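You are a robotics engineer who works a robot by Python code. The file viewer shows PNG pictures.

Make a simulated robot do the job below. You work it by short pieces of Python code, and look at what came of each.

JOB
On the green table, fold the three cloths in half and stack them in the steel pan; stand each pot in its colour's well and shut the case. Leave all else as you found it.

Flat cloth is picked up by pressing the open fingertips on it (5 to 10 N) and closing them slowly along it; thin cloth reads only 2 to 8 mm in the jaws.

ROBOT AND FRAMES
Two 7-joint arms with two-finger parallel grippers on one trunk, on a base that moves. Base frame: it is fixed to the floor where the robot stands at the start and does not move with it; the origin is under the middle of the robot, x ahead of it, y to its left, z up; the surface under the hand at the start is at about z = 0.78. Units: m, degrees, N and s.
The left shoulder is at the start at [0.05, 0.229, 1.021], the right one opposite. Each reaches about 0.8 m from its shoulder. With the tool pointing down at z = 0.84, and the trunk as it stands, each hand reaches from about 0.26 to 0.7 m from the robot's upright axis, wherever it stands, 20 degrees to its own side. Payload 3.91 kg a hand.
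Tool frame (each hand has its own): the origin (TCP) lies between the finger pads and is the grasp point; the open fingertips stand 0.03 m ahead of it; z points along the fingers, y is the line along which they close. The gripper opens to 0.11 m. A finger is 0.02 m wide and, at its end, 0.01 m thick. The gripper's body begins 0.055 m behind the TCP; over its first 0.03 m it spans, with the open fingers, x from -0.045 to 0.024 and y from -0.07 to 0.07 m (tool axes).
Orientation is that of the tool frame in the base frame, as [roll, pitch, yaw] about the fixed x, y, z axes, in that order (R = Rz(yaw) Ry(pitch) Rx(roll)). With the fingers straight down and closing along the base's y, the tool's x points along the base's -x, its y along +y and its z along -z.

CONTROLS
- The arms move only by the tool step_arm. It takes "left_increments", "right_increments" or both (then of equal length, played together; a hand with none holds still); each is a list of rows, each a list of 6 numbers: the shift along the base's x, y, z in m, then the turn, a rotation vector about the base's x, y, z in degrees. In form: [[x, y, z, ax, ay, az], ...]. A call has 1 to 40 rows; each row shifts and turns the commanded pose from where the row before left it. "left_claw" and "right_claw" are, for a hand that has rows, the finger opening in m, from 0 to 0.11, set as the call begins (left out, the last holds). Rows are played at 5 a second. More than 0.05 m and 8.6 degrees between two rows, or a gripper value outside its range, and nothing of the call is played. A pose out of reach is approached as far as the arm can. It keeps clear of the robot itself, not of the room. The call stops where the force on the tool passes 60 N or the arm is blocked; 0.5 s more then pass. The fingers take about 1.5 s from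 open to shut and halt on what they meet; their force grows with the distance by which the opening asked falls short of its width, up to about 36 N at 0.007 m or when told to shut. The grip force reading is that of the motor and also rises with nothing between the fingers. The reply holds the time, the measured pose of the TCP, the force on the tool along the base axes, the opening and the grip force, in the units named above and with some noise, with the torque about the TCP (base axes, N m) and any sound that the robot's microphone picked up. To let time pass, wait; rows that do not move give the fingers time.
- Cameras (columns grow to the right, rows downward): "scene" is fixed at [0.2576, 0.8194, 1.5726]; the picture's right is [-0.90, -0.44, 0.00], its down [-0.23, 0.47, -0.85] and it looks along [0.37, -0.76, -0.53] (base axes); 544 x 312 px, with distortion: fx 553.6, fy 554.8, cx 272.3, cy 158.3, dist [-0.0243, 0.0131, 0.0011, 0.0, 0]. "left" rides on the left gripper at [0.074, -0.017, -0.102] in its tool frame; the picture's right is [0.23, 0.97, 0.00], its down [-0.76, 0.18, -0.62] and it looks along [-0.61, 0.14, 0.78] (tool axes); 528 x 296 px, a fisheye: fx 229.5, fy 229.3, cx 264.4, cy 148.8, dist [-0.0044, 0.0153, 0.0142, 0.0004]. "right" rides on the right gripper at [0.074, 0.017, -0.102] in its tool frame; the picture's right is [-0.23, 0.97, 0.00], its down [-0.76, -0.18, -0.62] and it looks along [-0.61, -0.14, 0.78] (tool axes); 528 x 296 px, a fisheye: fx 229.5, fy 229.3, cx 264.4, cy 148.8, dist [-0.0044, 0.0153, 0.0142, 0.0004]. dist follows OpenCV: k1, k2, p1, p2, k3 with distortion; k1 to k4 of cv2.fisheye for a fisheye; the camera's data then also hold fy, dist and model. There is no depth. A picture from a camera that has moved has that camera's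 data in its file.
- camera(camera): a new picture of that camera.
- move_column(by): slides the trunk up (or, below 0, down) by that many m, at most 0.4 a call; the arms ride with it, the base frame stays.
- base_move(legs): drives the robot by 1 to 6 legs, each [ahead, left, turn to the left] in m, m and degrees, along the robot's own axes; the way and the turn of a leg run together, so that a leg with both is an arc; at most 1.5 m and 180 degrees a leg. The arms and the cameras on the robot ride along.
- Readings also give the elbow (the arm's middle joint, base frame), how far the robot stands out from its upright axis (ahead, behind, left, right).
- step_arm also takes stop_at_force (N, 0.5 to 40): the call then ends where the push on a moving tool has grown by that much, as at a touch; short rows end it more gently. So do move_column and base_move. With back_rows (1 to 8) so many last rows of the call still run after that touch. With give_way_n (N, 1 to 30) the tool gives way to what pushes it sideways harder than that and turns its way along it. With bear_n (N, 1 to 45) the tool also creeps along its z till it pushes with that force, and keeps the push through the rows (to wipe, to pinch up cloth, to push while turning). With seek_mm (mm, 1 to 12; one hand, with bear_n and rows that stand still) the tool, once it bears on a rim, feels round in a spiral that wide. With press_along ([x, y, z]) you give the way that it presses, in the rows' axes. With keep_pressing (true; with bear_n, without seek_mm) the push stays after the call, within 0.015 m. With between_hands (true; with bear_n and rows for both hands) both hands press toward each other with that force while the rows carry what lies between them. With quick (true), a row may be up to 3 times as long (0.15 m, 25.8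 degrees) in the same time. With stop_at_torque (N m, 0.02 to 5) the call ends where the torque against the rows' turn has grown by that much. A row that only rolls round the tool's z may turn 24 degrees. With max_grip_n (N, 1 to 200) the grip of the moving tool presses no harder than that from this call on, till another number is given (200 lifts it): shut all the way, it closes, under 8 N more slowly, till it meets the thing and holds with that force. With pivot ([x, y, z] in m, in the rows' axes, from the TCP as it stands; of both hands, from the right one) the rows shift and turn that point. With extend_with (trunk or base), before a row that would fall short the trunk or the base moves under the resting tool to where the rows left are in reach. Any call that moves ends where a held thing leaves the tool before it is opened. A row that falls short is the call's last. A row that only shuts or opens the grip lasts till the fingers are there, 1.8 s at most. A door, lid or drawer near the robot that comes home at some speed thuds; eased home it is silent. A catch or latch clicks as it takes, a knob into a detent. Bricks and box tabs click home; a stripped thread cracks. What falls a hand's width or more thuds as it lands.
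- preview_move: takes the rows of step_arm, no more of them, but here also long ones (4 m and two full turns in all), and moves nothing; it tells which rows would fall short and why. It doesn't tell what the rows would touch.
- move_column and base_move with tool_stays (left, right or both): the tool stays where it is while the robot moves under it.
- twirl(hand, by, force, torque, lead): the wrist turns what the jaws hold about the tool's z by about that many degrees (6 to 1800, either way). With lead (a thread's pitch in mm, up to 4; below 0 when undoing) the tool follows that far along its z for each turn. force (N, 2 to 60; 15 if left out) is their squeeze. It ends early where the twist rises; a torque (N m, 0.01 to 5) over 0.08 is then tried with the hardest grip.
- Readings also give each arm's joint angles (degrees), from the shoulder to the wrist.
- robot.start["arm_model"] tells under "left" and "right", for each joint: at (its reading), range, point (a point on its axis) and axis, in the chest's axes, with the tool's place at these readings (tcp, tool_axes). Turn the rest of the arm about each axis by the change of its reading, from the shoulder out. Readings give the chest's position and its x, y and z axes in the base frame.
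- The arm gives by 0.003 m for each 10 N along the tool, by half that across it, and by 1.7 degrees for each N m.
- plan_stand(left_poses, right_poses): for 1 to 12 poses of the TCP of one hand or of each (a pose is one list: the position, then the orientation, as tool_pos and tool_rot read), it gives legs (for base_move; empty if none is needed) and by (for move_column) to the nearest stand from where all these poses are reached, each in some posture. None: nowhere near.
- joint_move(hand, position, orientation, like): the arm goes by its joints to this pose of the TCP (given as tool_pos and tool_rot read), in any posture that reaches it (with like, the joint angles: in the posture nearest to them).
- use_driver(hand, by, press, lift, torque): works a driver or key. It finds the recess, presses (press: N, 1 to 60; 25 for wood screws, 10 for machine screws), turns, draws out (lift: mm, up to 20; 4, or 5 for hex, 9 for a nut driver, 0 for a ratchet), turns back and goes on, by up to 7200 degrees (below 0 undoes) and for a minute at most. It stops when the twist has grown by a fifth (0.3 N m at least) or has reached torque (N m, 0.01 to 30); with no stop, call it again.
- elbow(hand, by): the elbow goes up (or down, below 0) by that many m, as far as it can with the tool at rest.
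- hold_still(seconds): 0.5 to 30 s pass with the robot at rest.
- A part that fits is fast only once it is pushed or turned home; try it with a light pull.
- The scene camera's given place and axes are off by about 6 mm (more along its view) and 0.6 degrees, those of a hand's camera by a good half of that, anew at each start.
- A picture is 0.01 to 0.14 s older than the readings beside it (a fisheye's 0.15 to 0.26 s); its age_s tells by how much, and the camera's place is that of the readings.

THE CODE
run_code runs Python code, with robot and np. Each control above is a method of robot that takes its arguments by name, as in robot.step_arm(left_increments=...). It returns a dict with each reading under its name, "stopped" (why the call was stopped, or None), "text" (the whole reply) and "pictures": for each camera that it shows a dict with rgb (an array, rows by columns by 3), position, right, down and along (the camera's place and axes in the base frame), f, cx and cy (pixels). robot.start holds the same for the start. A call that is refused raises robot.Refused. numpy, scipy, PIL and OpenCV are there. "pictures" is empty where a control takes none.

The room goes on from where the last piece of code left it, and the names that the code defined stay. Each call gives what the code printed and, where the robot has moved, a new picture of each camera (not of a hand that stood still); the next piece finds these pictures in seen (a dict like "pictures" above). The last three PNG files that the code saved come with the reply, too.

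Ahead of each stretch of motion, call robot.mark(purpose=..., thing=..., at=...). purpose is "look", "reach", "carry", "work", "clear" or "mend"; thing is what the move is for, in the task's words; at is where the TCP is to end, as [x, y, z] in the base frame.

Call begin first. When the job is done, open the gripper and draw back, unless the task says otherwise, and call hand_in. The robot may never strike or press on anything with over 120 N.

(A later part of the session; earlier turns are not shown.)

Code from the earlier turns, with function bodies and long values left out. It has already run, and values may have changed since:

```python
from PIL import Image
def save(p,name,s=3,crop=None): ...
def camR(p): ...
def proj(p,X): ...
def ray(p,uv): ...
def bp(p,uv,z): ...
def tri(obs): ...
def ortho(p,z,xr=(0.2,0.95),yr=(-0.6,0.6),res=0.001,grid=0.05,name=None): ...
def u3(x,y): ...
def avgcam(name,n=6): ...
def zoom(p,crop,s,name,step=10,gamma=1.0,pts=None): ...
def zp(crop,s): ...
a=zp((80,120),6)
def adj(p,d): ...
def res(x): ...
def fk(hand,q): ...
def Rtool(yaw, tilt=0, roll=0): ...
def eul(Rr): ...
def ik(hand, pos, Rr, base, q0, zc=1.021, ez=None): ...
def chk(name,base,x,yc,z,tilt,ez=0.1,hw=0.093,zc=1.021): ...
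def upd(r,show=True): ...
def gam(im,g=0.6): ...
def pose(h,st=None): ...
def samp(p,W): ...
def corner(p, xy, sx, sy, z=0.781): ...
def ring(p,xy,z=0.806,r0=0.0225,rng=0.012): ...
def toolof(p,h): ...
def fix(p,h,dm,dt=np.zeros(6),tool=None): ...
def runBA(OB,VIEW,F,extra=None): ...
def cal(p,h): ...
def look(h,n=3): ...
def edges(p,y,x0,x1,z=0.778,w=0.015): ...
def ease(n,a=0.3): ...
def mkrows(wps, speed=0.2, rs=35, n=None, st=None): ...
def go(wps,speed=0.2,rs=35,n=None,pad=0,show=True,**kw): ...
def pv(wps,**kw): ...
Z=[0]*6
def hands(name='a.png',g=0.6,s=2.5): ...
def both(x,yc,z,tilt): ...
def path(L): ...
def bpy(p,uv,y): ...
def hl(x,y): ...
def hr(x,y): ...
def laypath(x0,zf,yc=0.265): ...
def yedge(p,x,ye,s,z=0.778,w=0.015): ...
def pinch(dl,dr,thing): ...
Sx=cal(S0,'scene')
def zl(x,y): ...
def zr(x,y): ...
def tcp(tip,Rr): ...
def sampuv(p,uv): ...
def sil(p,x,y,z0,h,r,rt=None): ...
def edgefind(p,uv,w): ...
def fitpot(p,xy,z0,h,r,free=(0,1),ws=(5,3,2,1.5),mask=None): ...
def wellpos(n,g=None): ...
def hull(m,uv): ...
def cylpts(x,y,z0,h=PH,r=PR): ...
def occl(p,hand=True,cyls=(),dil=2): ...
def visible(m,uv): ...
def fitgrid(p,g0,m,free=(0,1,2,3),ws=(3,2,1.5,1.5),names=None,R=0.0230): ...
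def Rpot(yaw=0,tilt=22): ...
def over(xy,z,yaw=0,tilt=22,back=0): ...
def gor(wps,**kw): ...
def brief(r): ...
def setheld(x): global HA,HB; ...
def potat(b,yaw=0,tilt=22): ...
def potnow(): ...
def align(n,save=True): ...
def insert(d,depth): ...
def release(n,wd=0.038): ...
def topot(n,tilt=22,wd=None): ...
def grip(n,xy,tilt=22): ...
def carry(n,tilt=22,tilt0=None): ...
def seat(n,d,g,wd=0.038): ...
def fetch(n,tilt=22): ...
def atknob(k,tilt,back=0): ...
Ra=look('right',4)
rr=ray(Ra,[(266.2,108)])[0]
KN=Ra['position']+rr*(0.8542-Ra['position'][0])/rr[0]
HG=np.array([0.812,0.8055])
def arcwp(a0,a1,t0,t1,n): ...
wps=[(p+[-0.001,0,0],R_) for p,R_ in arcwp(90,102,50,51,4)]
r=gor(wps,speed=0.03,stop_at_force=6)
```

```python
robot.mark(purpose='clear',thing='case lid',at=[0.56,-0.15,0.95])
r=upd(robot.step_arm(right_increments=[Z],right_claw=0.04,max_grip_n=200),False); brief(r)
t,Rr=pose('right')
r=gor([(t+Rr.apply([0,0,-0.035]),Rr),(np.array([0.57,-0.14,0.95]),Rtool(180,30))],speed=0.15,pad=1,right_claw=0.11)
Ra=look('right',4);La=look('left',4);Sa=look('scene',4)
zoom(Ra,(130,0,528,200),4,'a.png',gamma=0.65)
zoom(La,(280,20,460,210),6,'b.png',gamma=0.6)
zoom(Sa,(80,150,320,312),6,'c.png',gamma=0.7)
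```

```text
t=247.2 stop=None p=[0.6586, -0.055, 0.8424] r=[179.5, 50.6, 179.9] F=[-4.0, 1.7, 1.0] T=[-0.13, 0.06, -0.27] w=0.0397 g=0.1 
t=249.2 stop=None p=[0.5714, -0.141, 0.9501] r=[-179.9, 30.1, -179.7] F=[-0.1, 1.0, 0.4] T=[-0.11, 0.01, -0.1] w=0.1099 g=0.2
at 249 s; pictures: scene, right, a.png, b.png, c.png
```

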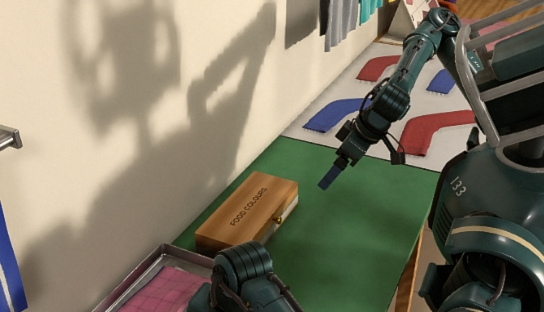

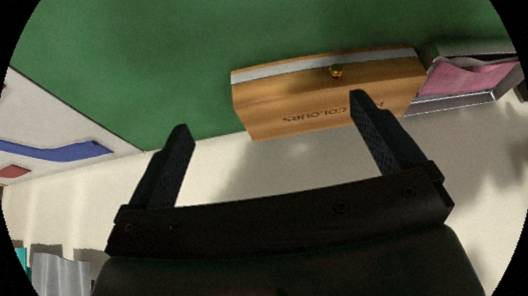

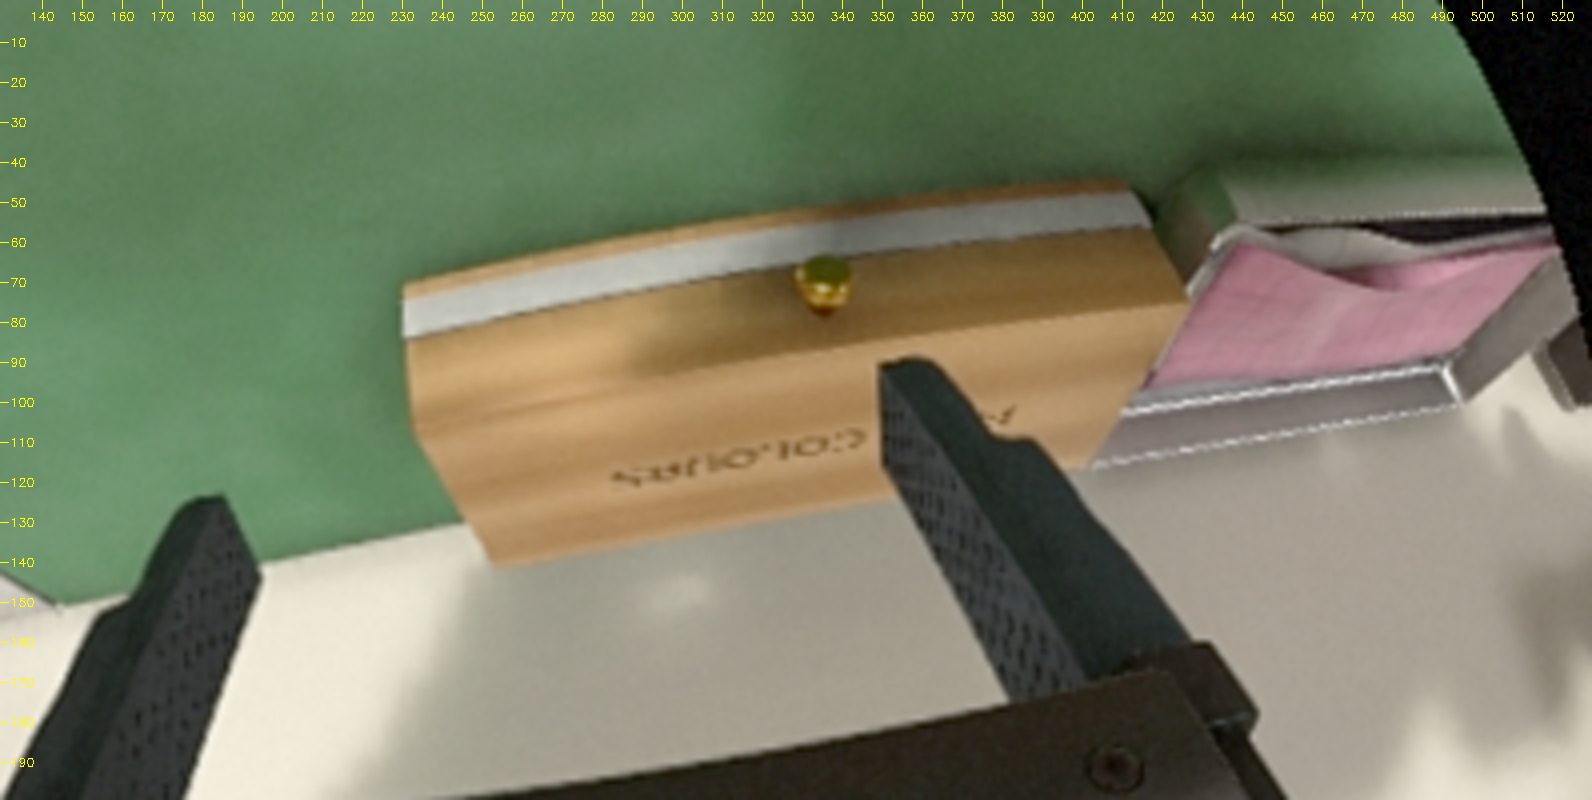

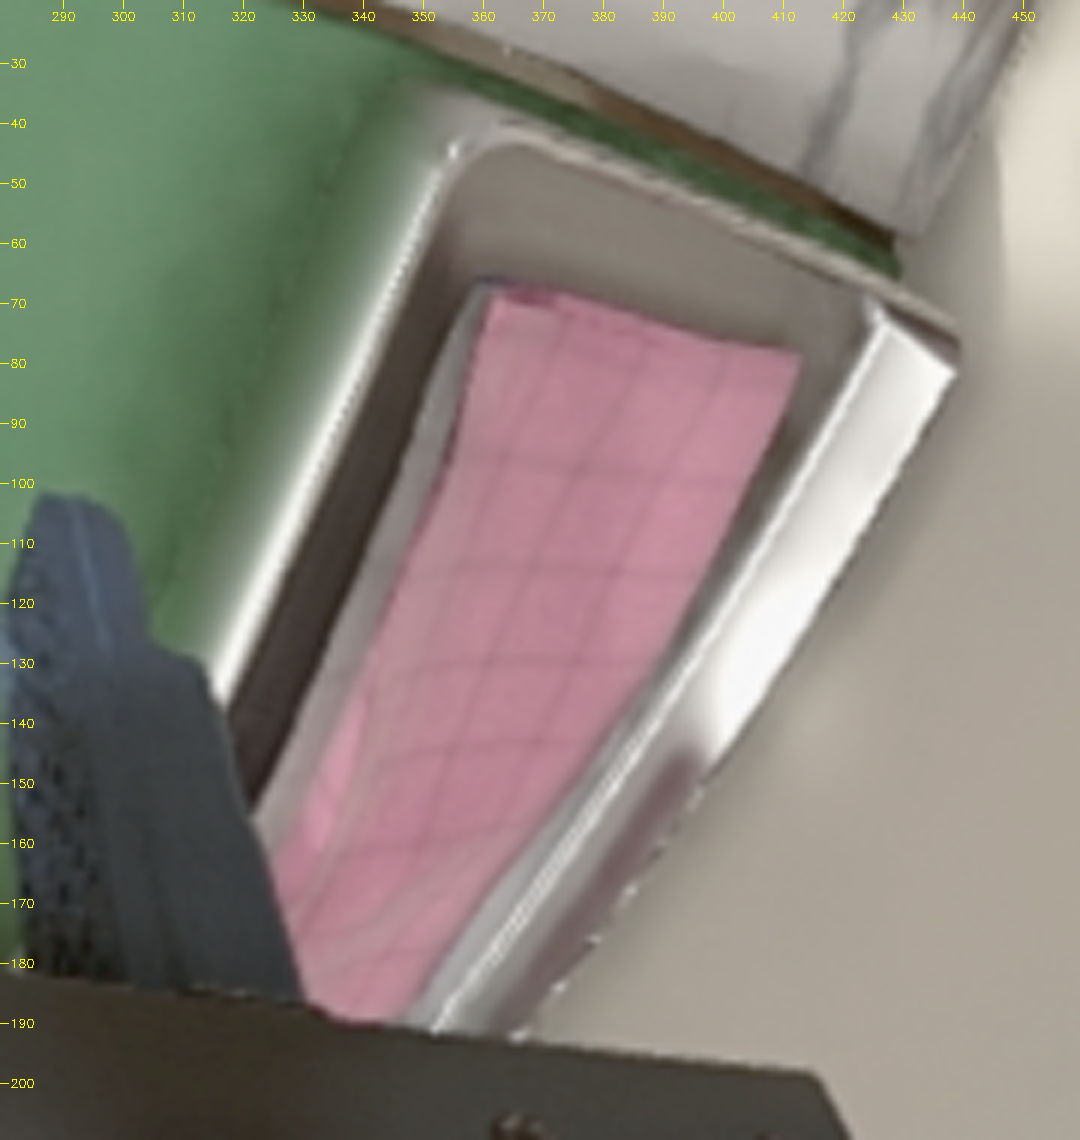

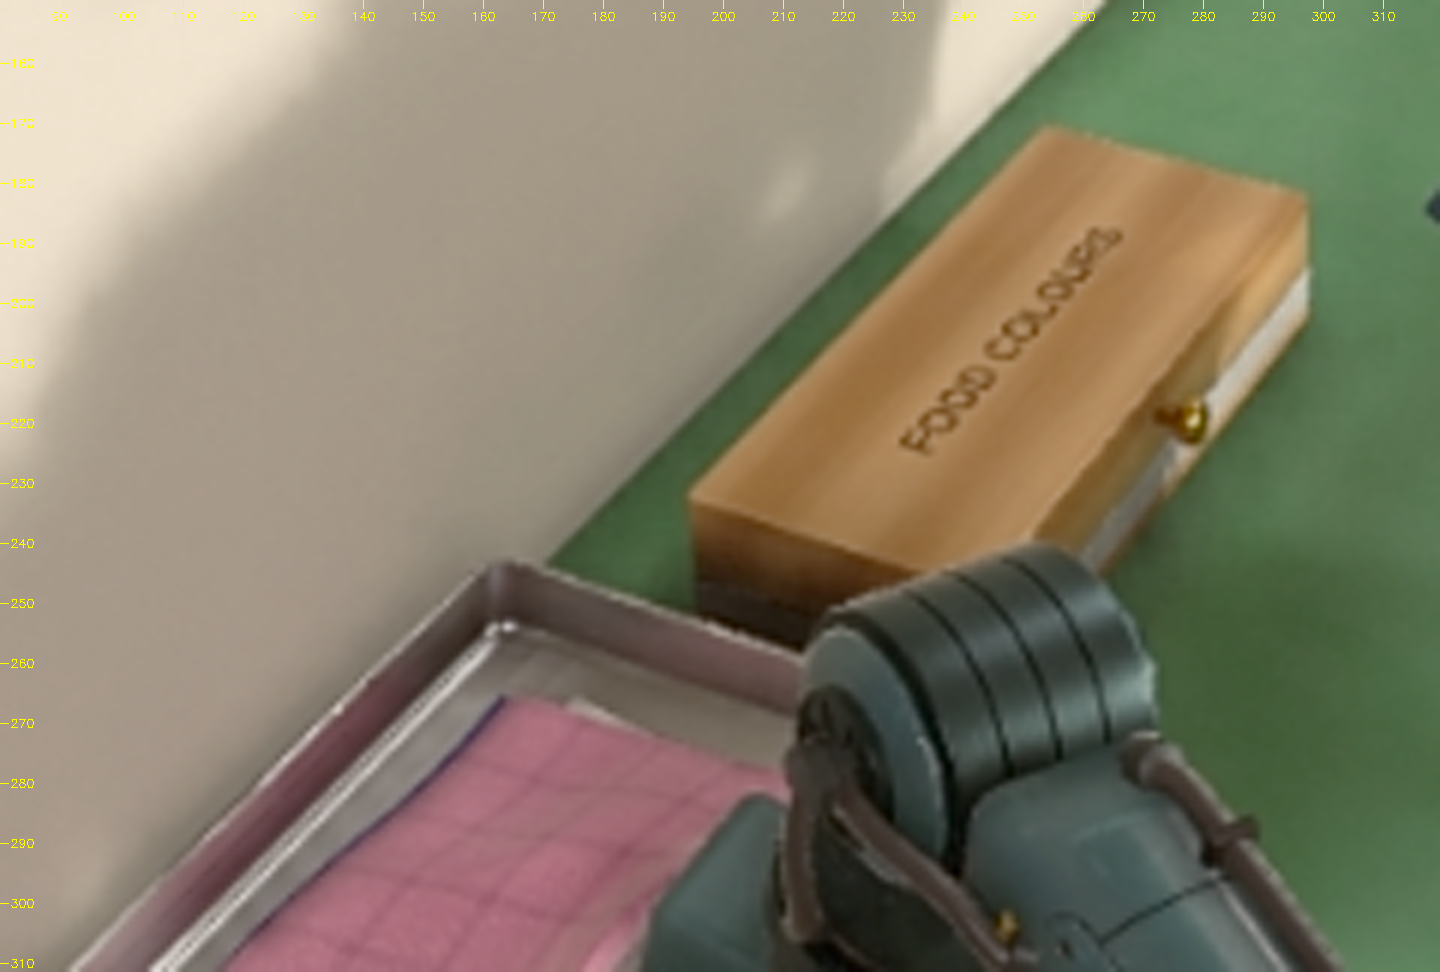

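```python
crR=[(441,60),(452,66),(464,70.5),(474,72),(485,71.5),(500,67),(515,62)]
crL=[(361.5,68.5),(358,85),(353,102),(346,120),(341.5,134),(339,146),(335.5,156),(330,166)]
for z in(0.79,0.80,0.805,0.81,0.82):
    print(z,'R',np.round(bp(Ra,crR,z+0.001)[:,[1,0]],3).tolist()); print('     L',np.round(bp(La,crL,z)[:,[1,0]],3).tolist())
print('hem corners',bp(La,[(413,78.5)],0.785),bp(Sa,[(164,265.7)],0.784))
```

```text
0.79 R [[0.144, 0.723], [0.18, 0.742], [0.223, 0.76], [0.258, 0.768], [0.293, 0.77], [0.331, 0.758], [0.369, 0.744]]
     L [[0.39, 0.721], [0.368, 0.727], [0.342, 0.731], [0.313, 0.733], [0.289, 0.737], [0.267, 0.744], [0.246, 0.748], [0.224, 0.747]]
0.8 R [[0.131, 0.71], [0.166, 0.728], [0.206, 0.745], [0.239, 0.753], [0.272, 0.754], [0.309, 0.743], [0.345, 0.73]]
     L [[0.392, 0.712], [0.371, 0.717], [0.347, 0.721], [0.319, 0.723], [0.296, 0.727], [0.275, 0.734], [0.255, 0.737], [0.235, 0.737]]
0.805 R [[0.124, 0.704], [0.158, 0.722], [0.198, 0.738], [0.23, 0.745], [0.262, 0.747], [0.298, 0.736], [0.333, 0.723]]
     L [[0.394, 0.707], [0.373, 0.713], [0.349, 0.716], [0.322, 0.719], [0.3, 0.722], [0.279, 0.729], [0.26, 0.732], [0.24, 0.732]]
0.81 R [[0.117, 0.697], [0.151, 0.715], [0.189, 0.73], [0.22, 0.738], [0.252, 0.739], [0.287, 0.729], [0.321, 0.716]]
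     L [[0.395, 0.703], [0.374, 0.708], [0.352, 0.712], [0.325, 0.714], [0.303, 0.717], [0.283, 0.724], [0.265, 0.727], [0.245, 0.727]]
0.82 R [[0.104, 0.684], [0.136, 0.701], [0.172, 0.716], [0.202, 0.723], [0.232, 0.724], [0.265, 0.714], [0.297, 0.702]]
     L [[0.397, 0.694], [0.378, 0.698], [0.356, 0.702], [0.331, 0.704], [0.311, 0.708], [0.291, 0.713], [0.274, 0.716], [0.255, 0.716]]
hem corners [[0.8347 0.3981 0.785 ]] [[0.8475 0.1448 0.784 ]]
at 249 s; pictures: none, as the robot has not moved
```

```python
Lpark=La
def ltip(x,y,z,tilt=20):
    Rr=Rtool(90,tilt); return np.array([x,y,z])-Rr.apply([0,0,0.03]),Rr
robot.mark(purpose='reach',thing='pink cloth',at=ltip(0.768,0.252,0.806)[0].round(3).tolist())
r=go({'left':[ltip(0.71,0.29,0.875),ltip(0.768,0.252,0.835)]},speed=0.15,pad=2,left_claw=0)
La=look('left',4)
zoom(La,(130,0,400,200),5,'a.png',gamma=0.6)
o1=ortho(La,0.80,xr=(0.66,0.88),yr=(0.10,0.42),res=0.0004); o2=ortho(Lpark,0.80,xr=(0.66,0.88),yr=(0.10,0.42),res=0.0004)
Image.fromarray(gam(np.hstack([o1,o2]),0.6)).save('b.png')
```

```text
t=251.9 stop=None base=[0.1919, -0.0445, 0.1]
 l p=[0.7577, 0.2517, 0.8632] r=[159.9, -0.1, 90.0] F=[0.0, 0.2, 0.2] w=0.0 g=26.8 q=[ 94  53 -92  91  80 -76 -50]
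 r p=[0.5716, -0.1407, 0.9497] r=[-179.8, 30.1, -179.7] F=[-0.4, 1.1, 0.6] w=0.1099 g=0.0 q=[ 127   36 -105  132   87  -78   96]
 >> ["left joints allow a turn about the tool's z of: [120.0, -220.0]"]
at 252 s; pictures: scene, left, a.png, b.png
```

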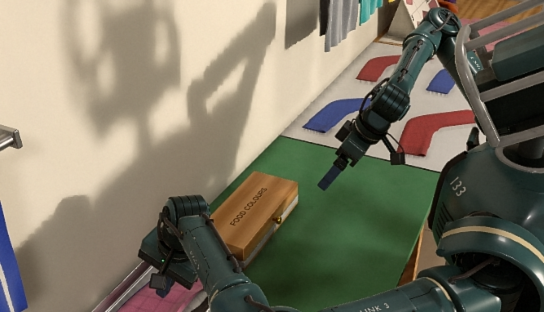

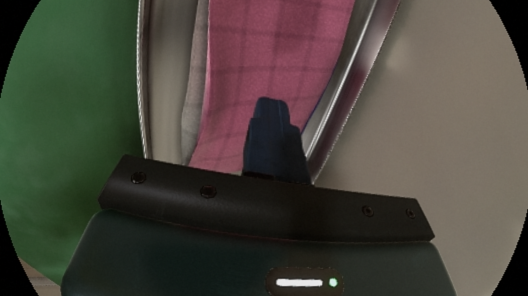

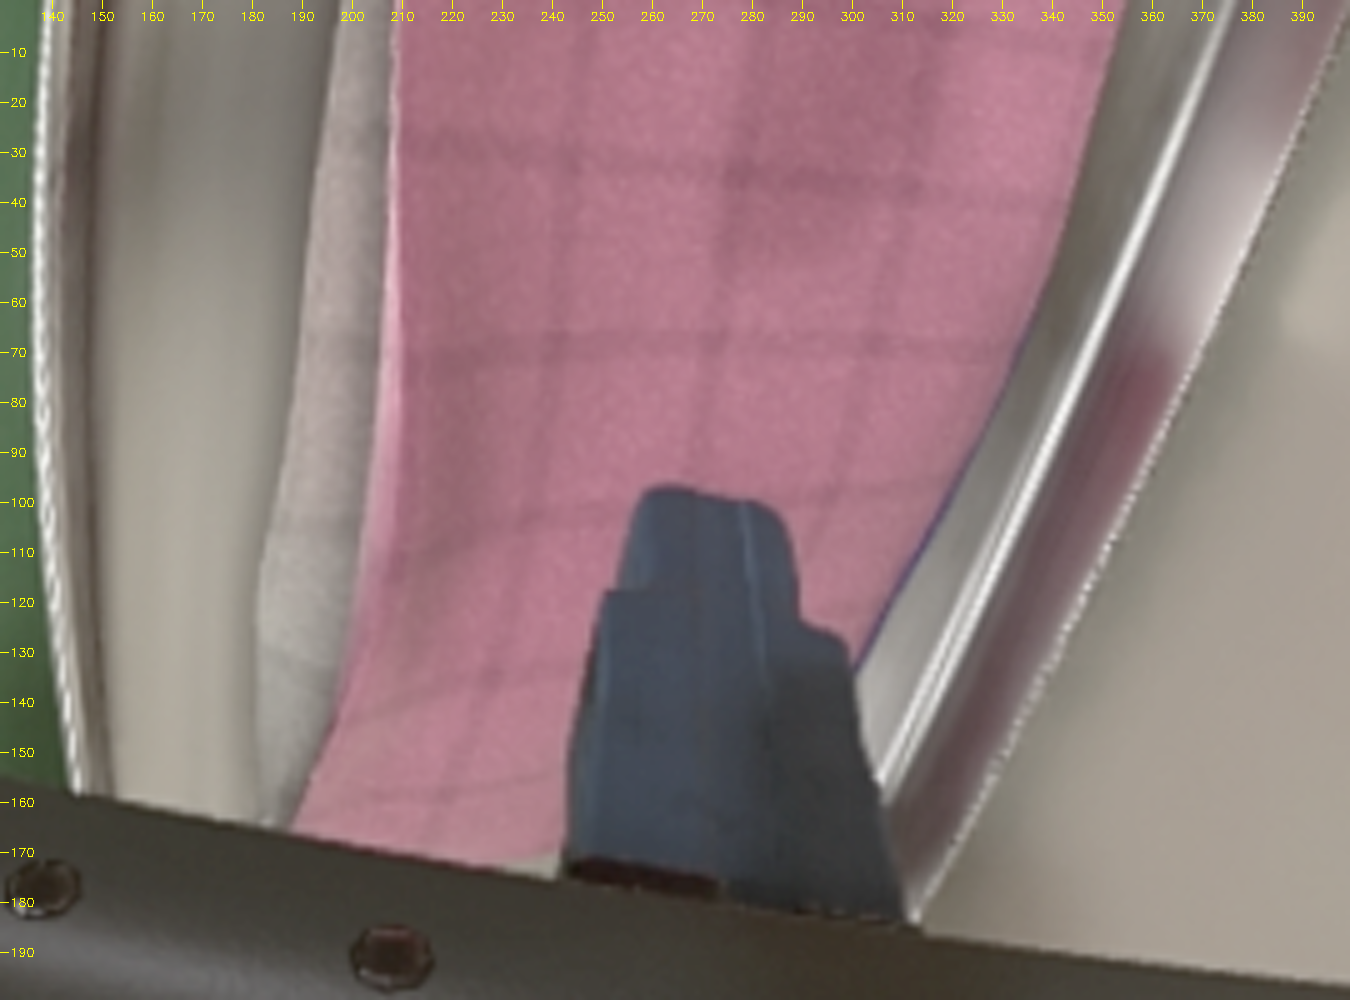

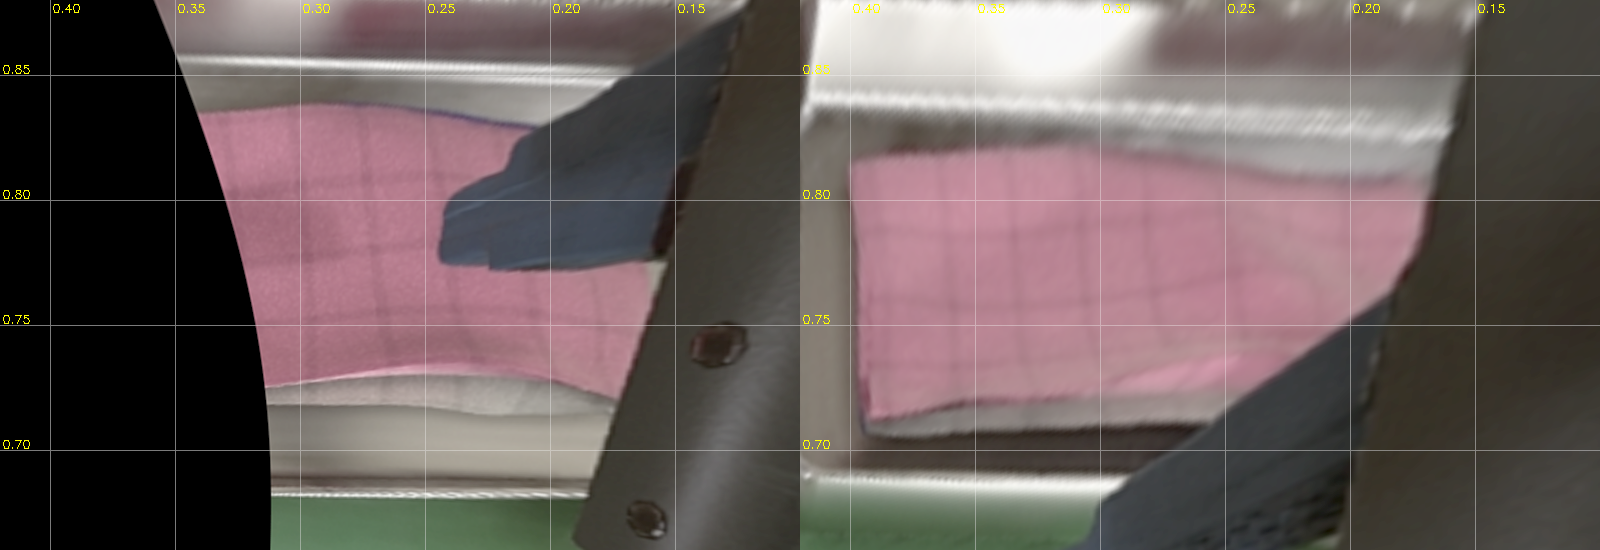

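```python
robot.mark(purpose='work',thing='pink cloth',at=ltip(0.726,0.25,0.796)[0].round(3).tolist())
r=go({'left':[ltip(0.762,0.25,0.803),ltip(0.745,0.25,0.798),ltip(0.726,0.25,0.796)]},speed=0.05,stop_at_force=3)
robot.mark(purpose='clear',thing='pink cloth',at=ltip(0.66,0.30,0.90)[0].round(3).tolist())
r=go({'left':[ltip(0.720,0.25,0.83),ltip(0.70,0.27,0.88)]},speed=0.1,pad=1)
La=look('left',4);Ra=look('right',4)
zoom(La,(200,0,420,200),5,'a.png',gamma=0.6)
zoom(Ra,(400,20,528,130),8,'b.png',gamma=0.6)
ortho(La,0.79,xr=(0.66,0.88),yr=(0.10,0.42),res=0.0004,name='c.png')
```

```text
t=255.3 stop=None base=[0.1919, -0.0445, 0.1]
 l p=[0.7157, 0.2508, 0.8242] r=[160.2, 0.2, 90.0] F=[0.0, 0.3, 0.4] w=0.0 g=26.4 q=[ 92  59 -95 102  76 -72 -44]
 r p=[0.5715, -0.1407, 0.9497] r=[-179.8, 30.1, -179.7] F=[-0.5, 0.9, 0.4] w=0.1099 g=0.0 q=[ 127   36 -105  132   87  -78   96]
 >> ["left joints allow a turn about the tool's z of: [130.0, -220.0]"]
t=257.2 stop=None base=[0.192, -0.0445, 0.1]
 l p=[0.6899, 0.2698, 0.9085] r=[159.8, 0.0, 90.0] F=[0.3, -0.1, 0.3] w=0.0 g=26.6 q=[101  64 -91 107  83 -82 -47]
 r p=[0.5717, -0.1406, 0.95] r=[-179.8, 30.1, -179.7] F=[-0.2, 1.1, 0.1] w=0.1099 g=0.0 q=[ 127   36 -105  132   87  -78   96]
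 >> ["left joints allow a turn about the tool's z of: [120.0, -220.0]"]
at 257 s; pictures: scene, left, a.png, b.png, c.png
```

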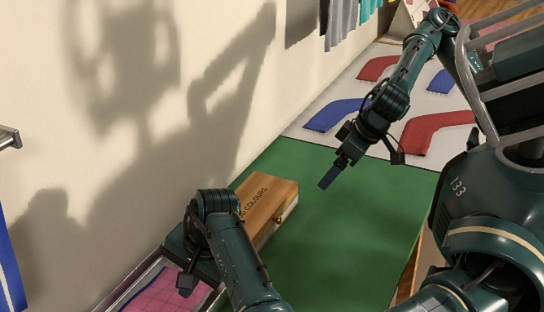

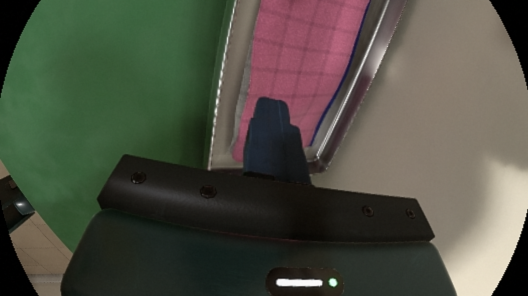

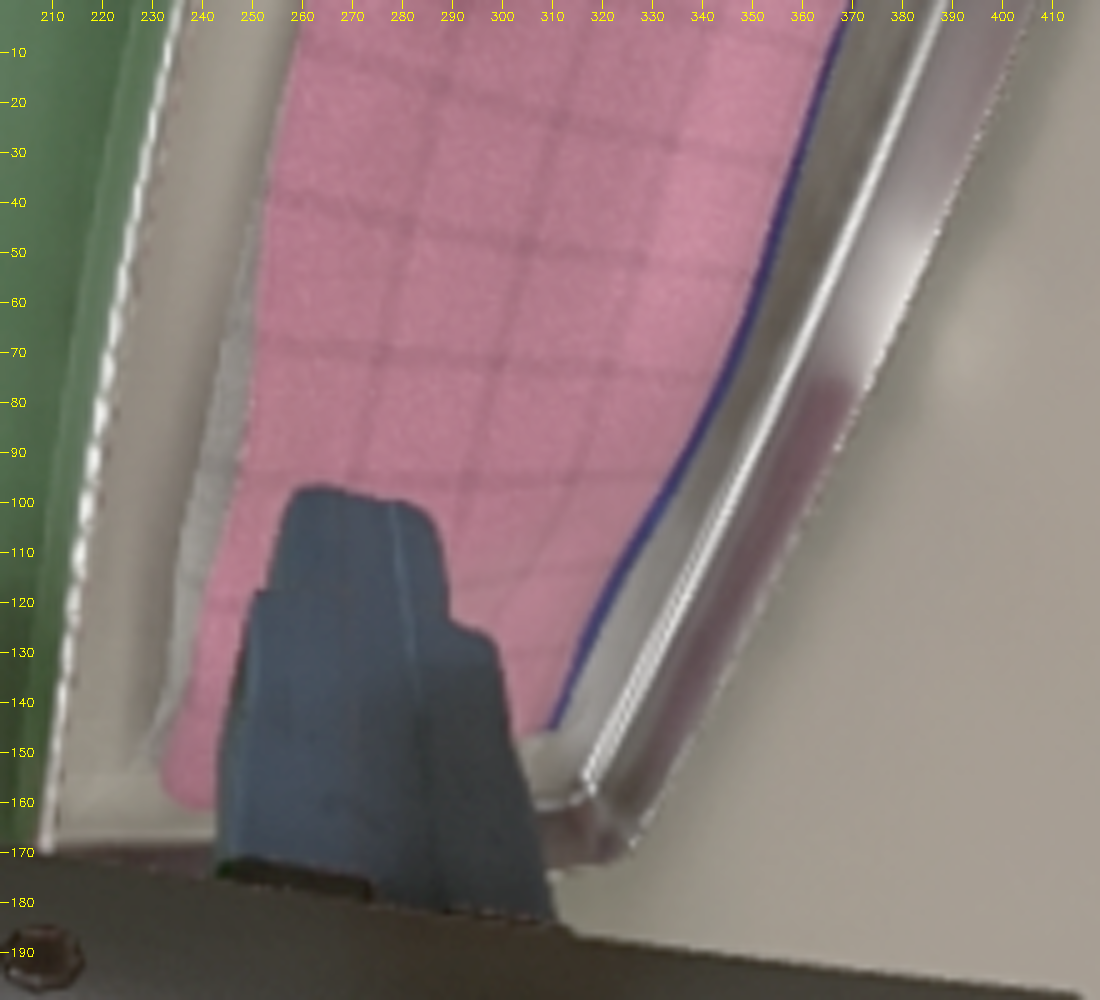

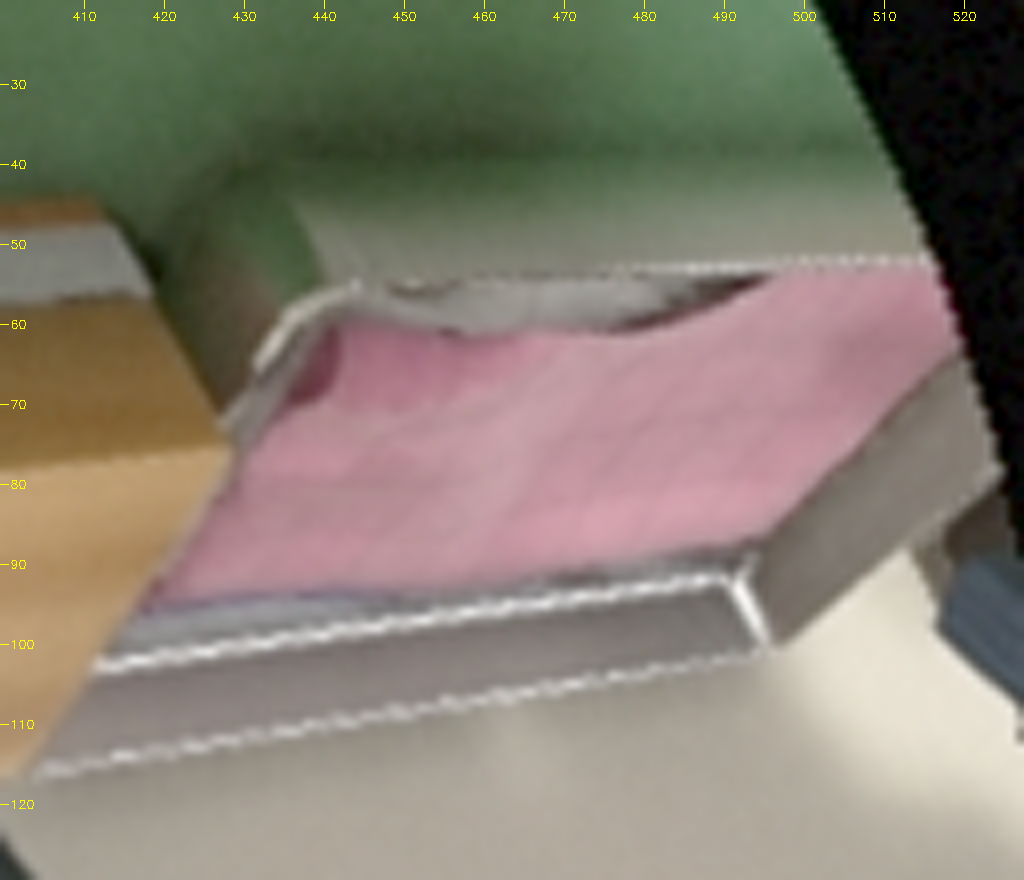

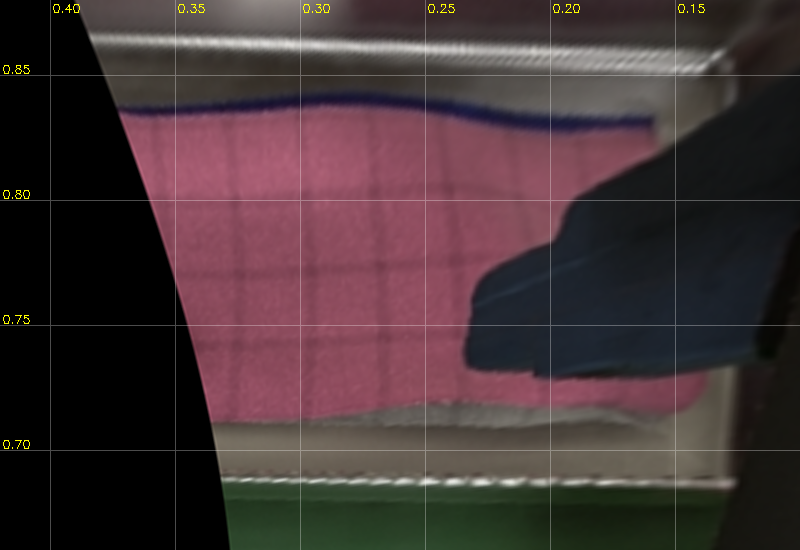

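```python
robot.mark(purpose='clear',thing='pink cloth',at=[0.58,0.2,0.93])
Lnear=La
r=go({'left':[(np.array([0.60,0.16,0.93]),Rtool(90,15))]},speed=0.15,pad=2,left_claw=0.11)
La=look('left',4);Sa=look('scene',6)
zoom(La,(300,0,480,150),7,'a.png',gamma=0.6)
zoom(Sa,(80,220,260,312),8,'b.png',gamma=0.7)
```

```text
t=259.0 stop=None base=[0.1919, -0.0445, 0.1]
 l p=[0.5997, 0.1596, 0.9299] r=[165.1, -0.1, 90.1] F=[0.2, 0.3, 0.1] w=0.1099 g=0.0 q=[106  55 -89 124  92 -92 -22]
 r p=[0.5716, -0.1406, 0.9498] r=[-179.8, 30.1, -179.7] F=[-0.3, 1.1, 0.0] w=0.1099 g=0.0 q=[ 127   36 -105  132   87  -78   96]
 >> ["left joints allow a turn about the tool's z of: [150.0, -190.0]"]
at 259 s; pictures: scene, left, a.png, b.png
```

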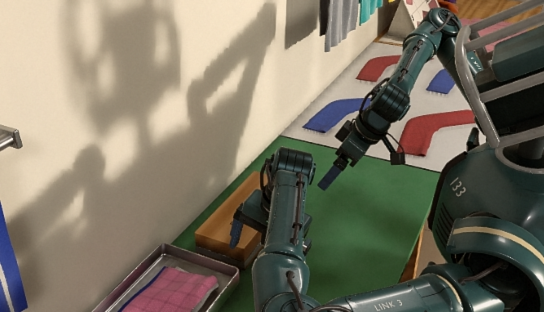

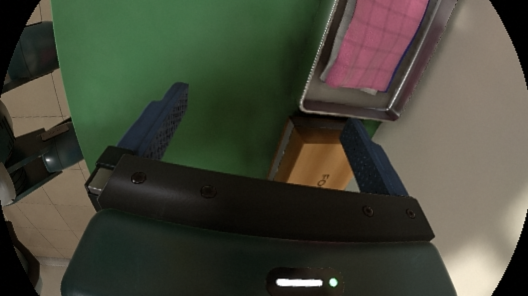

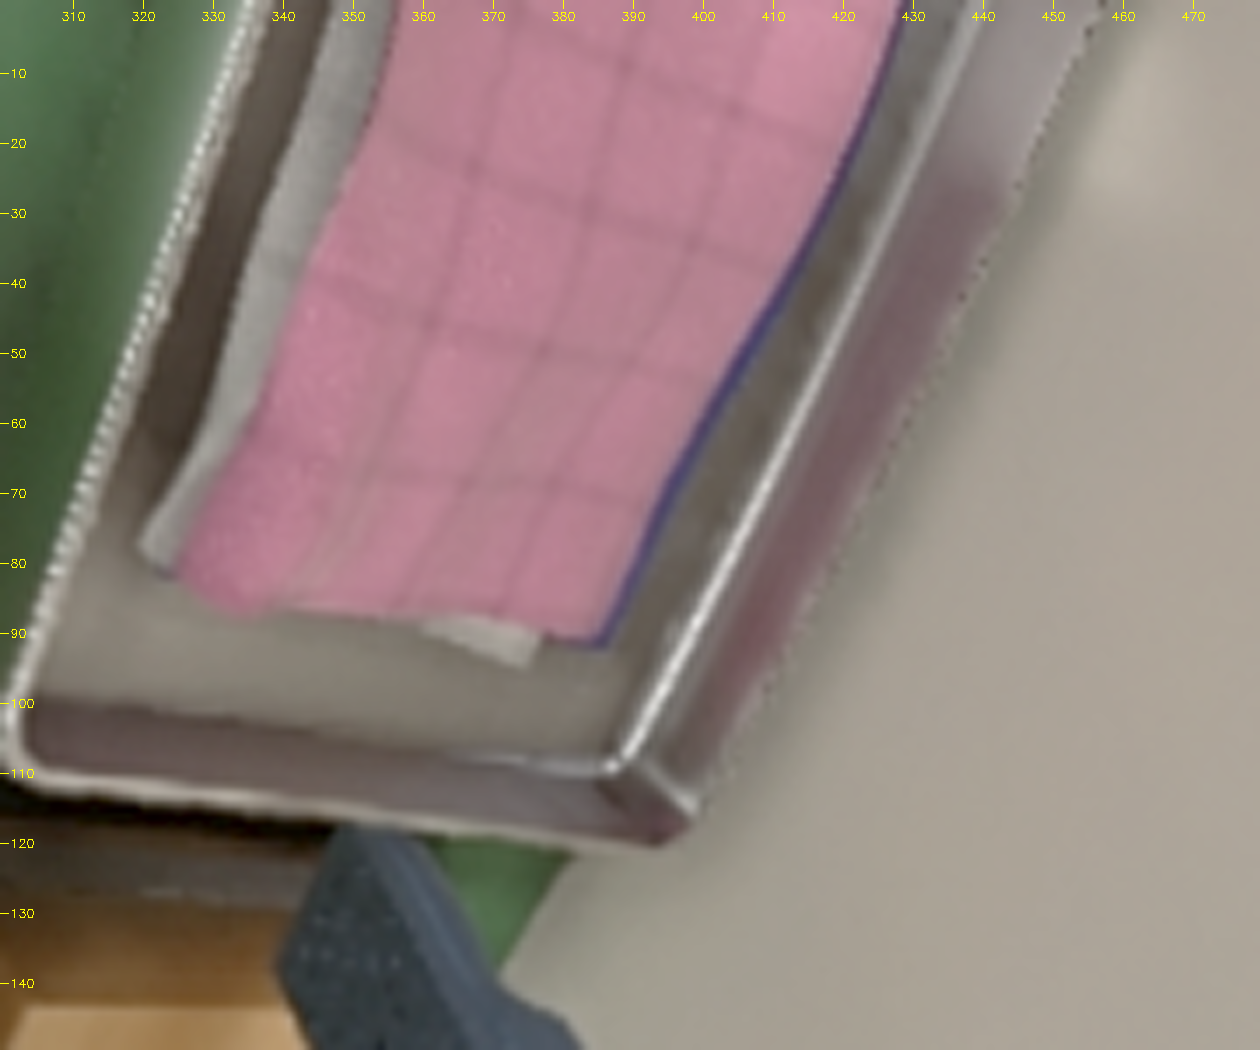

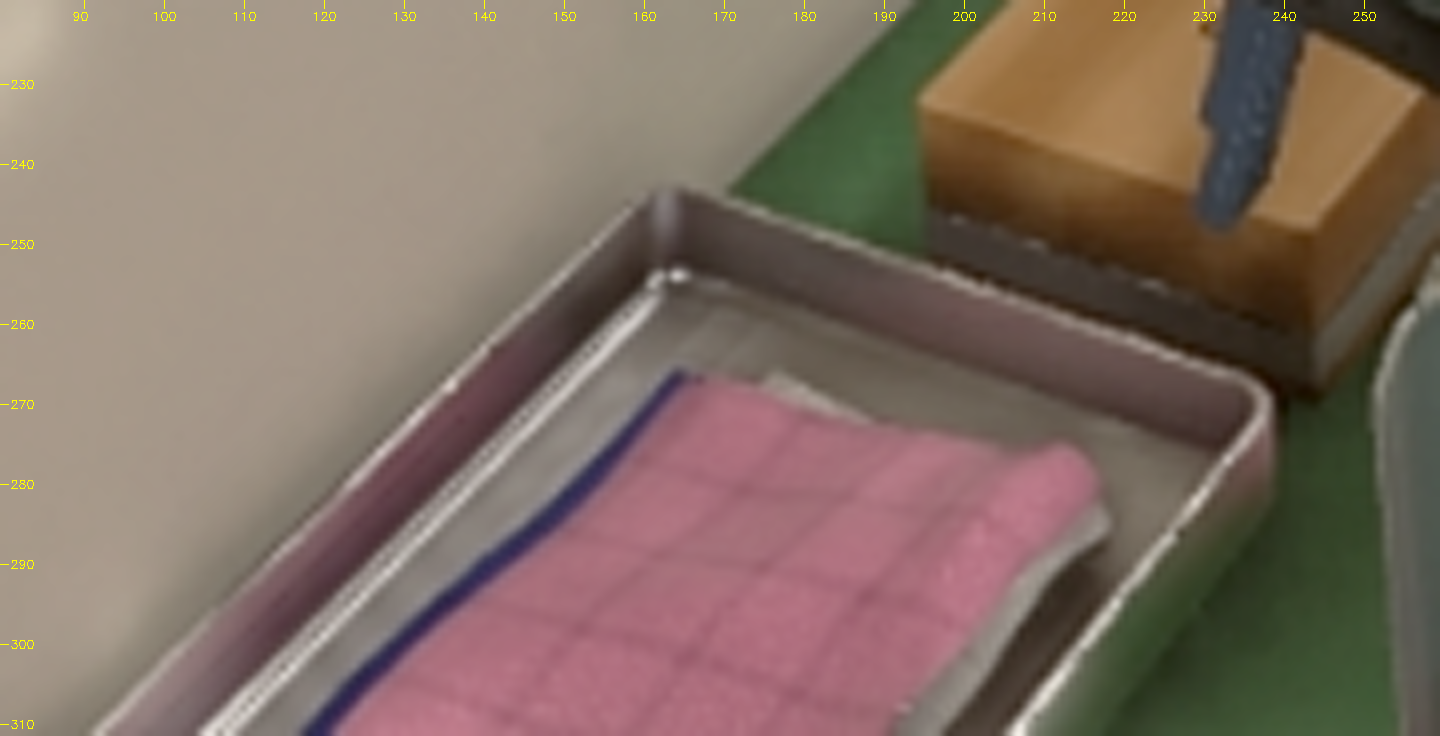

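```python
print('roll top',tri([(Sa,(211.5,275)),(La,(334,87.3)),(Ra,(440.5,70))]))
print('pink hem corner',tri([(Sa,(165.5,266.5)),(La,(384,90.5))]))
print('pan corner now/start',bp(Sa,[(162.3,243)],0.809),bp(Sx,[a(497,740)],0.809))
print('case corner now/start',bp(Sa,[(243.8,262)],0.803),bp(Sx,[a(986,853)],0.803))
```

```text
roll top (array([0.7326, 0.1424, 0.8004]), [array([-0.1,  0.5]), array([2.3, 2.5]), array([ 0.6, -2. ])])
pink hem corner (array([0.8398, 0.149 , 0.7843]), [array([0.4, 1.4]), array([1.1, 1.5])])
pan corner now/start [[0.8736 0.1095 0.809 ]] [[0.8735 0.1092 0.809 ]]
case corner now/start [[0.6914 0.0822 0.803 ]] [[0.6916 0.0814 0.803 ]]
at 259 s; pictures: none, as the robot has not moved
```

Request:
hand_in()

```text
Handed in.
```

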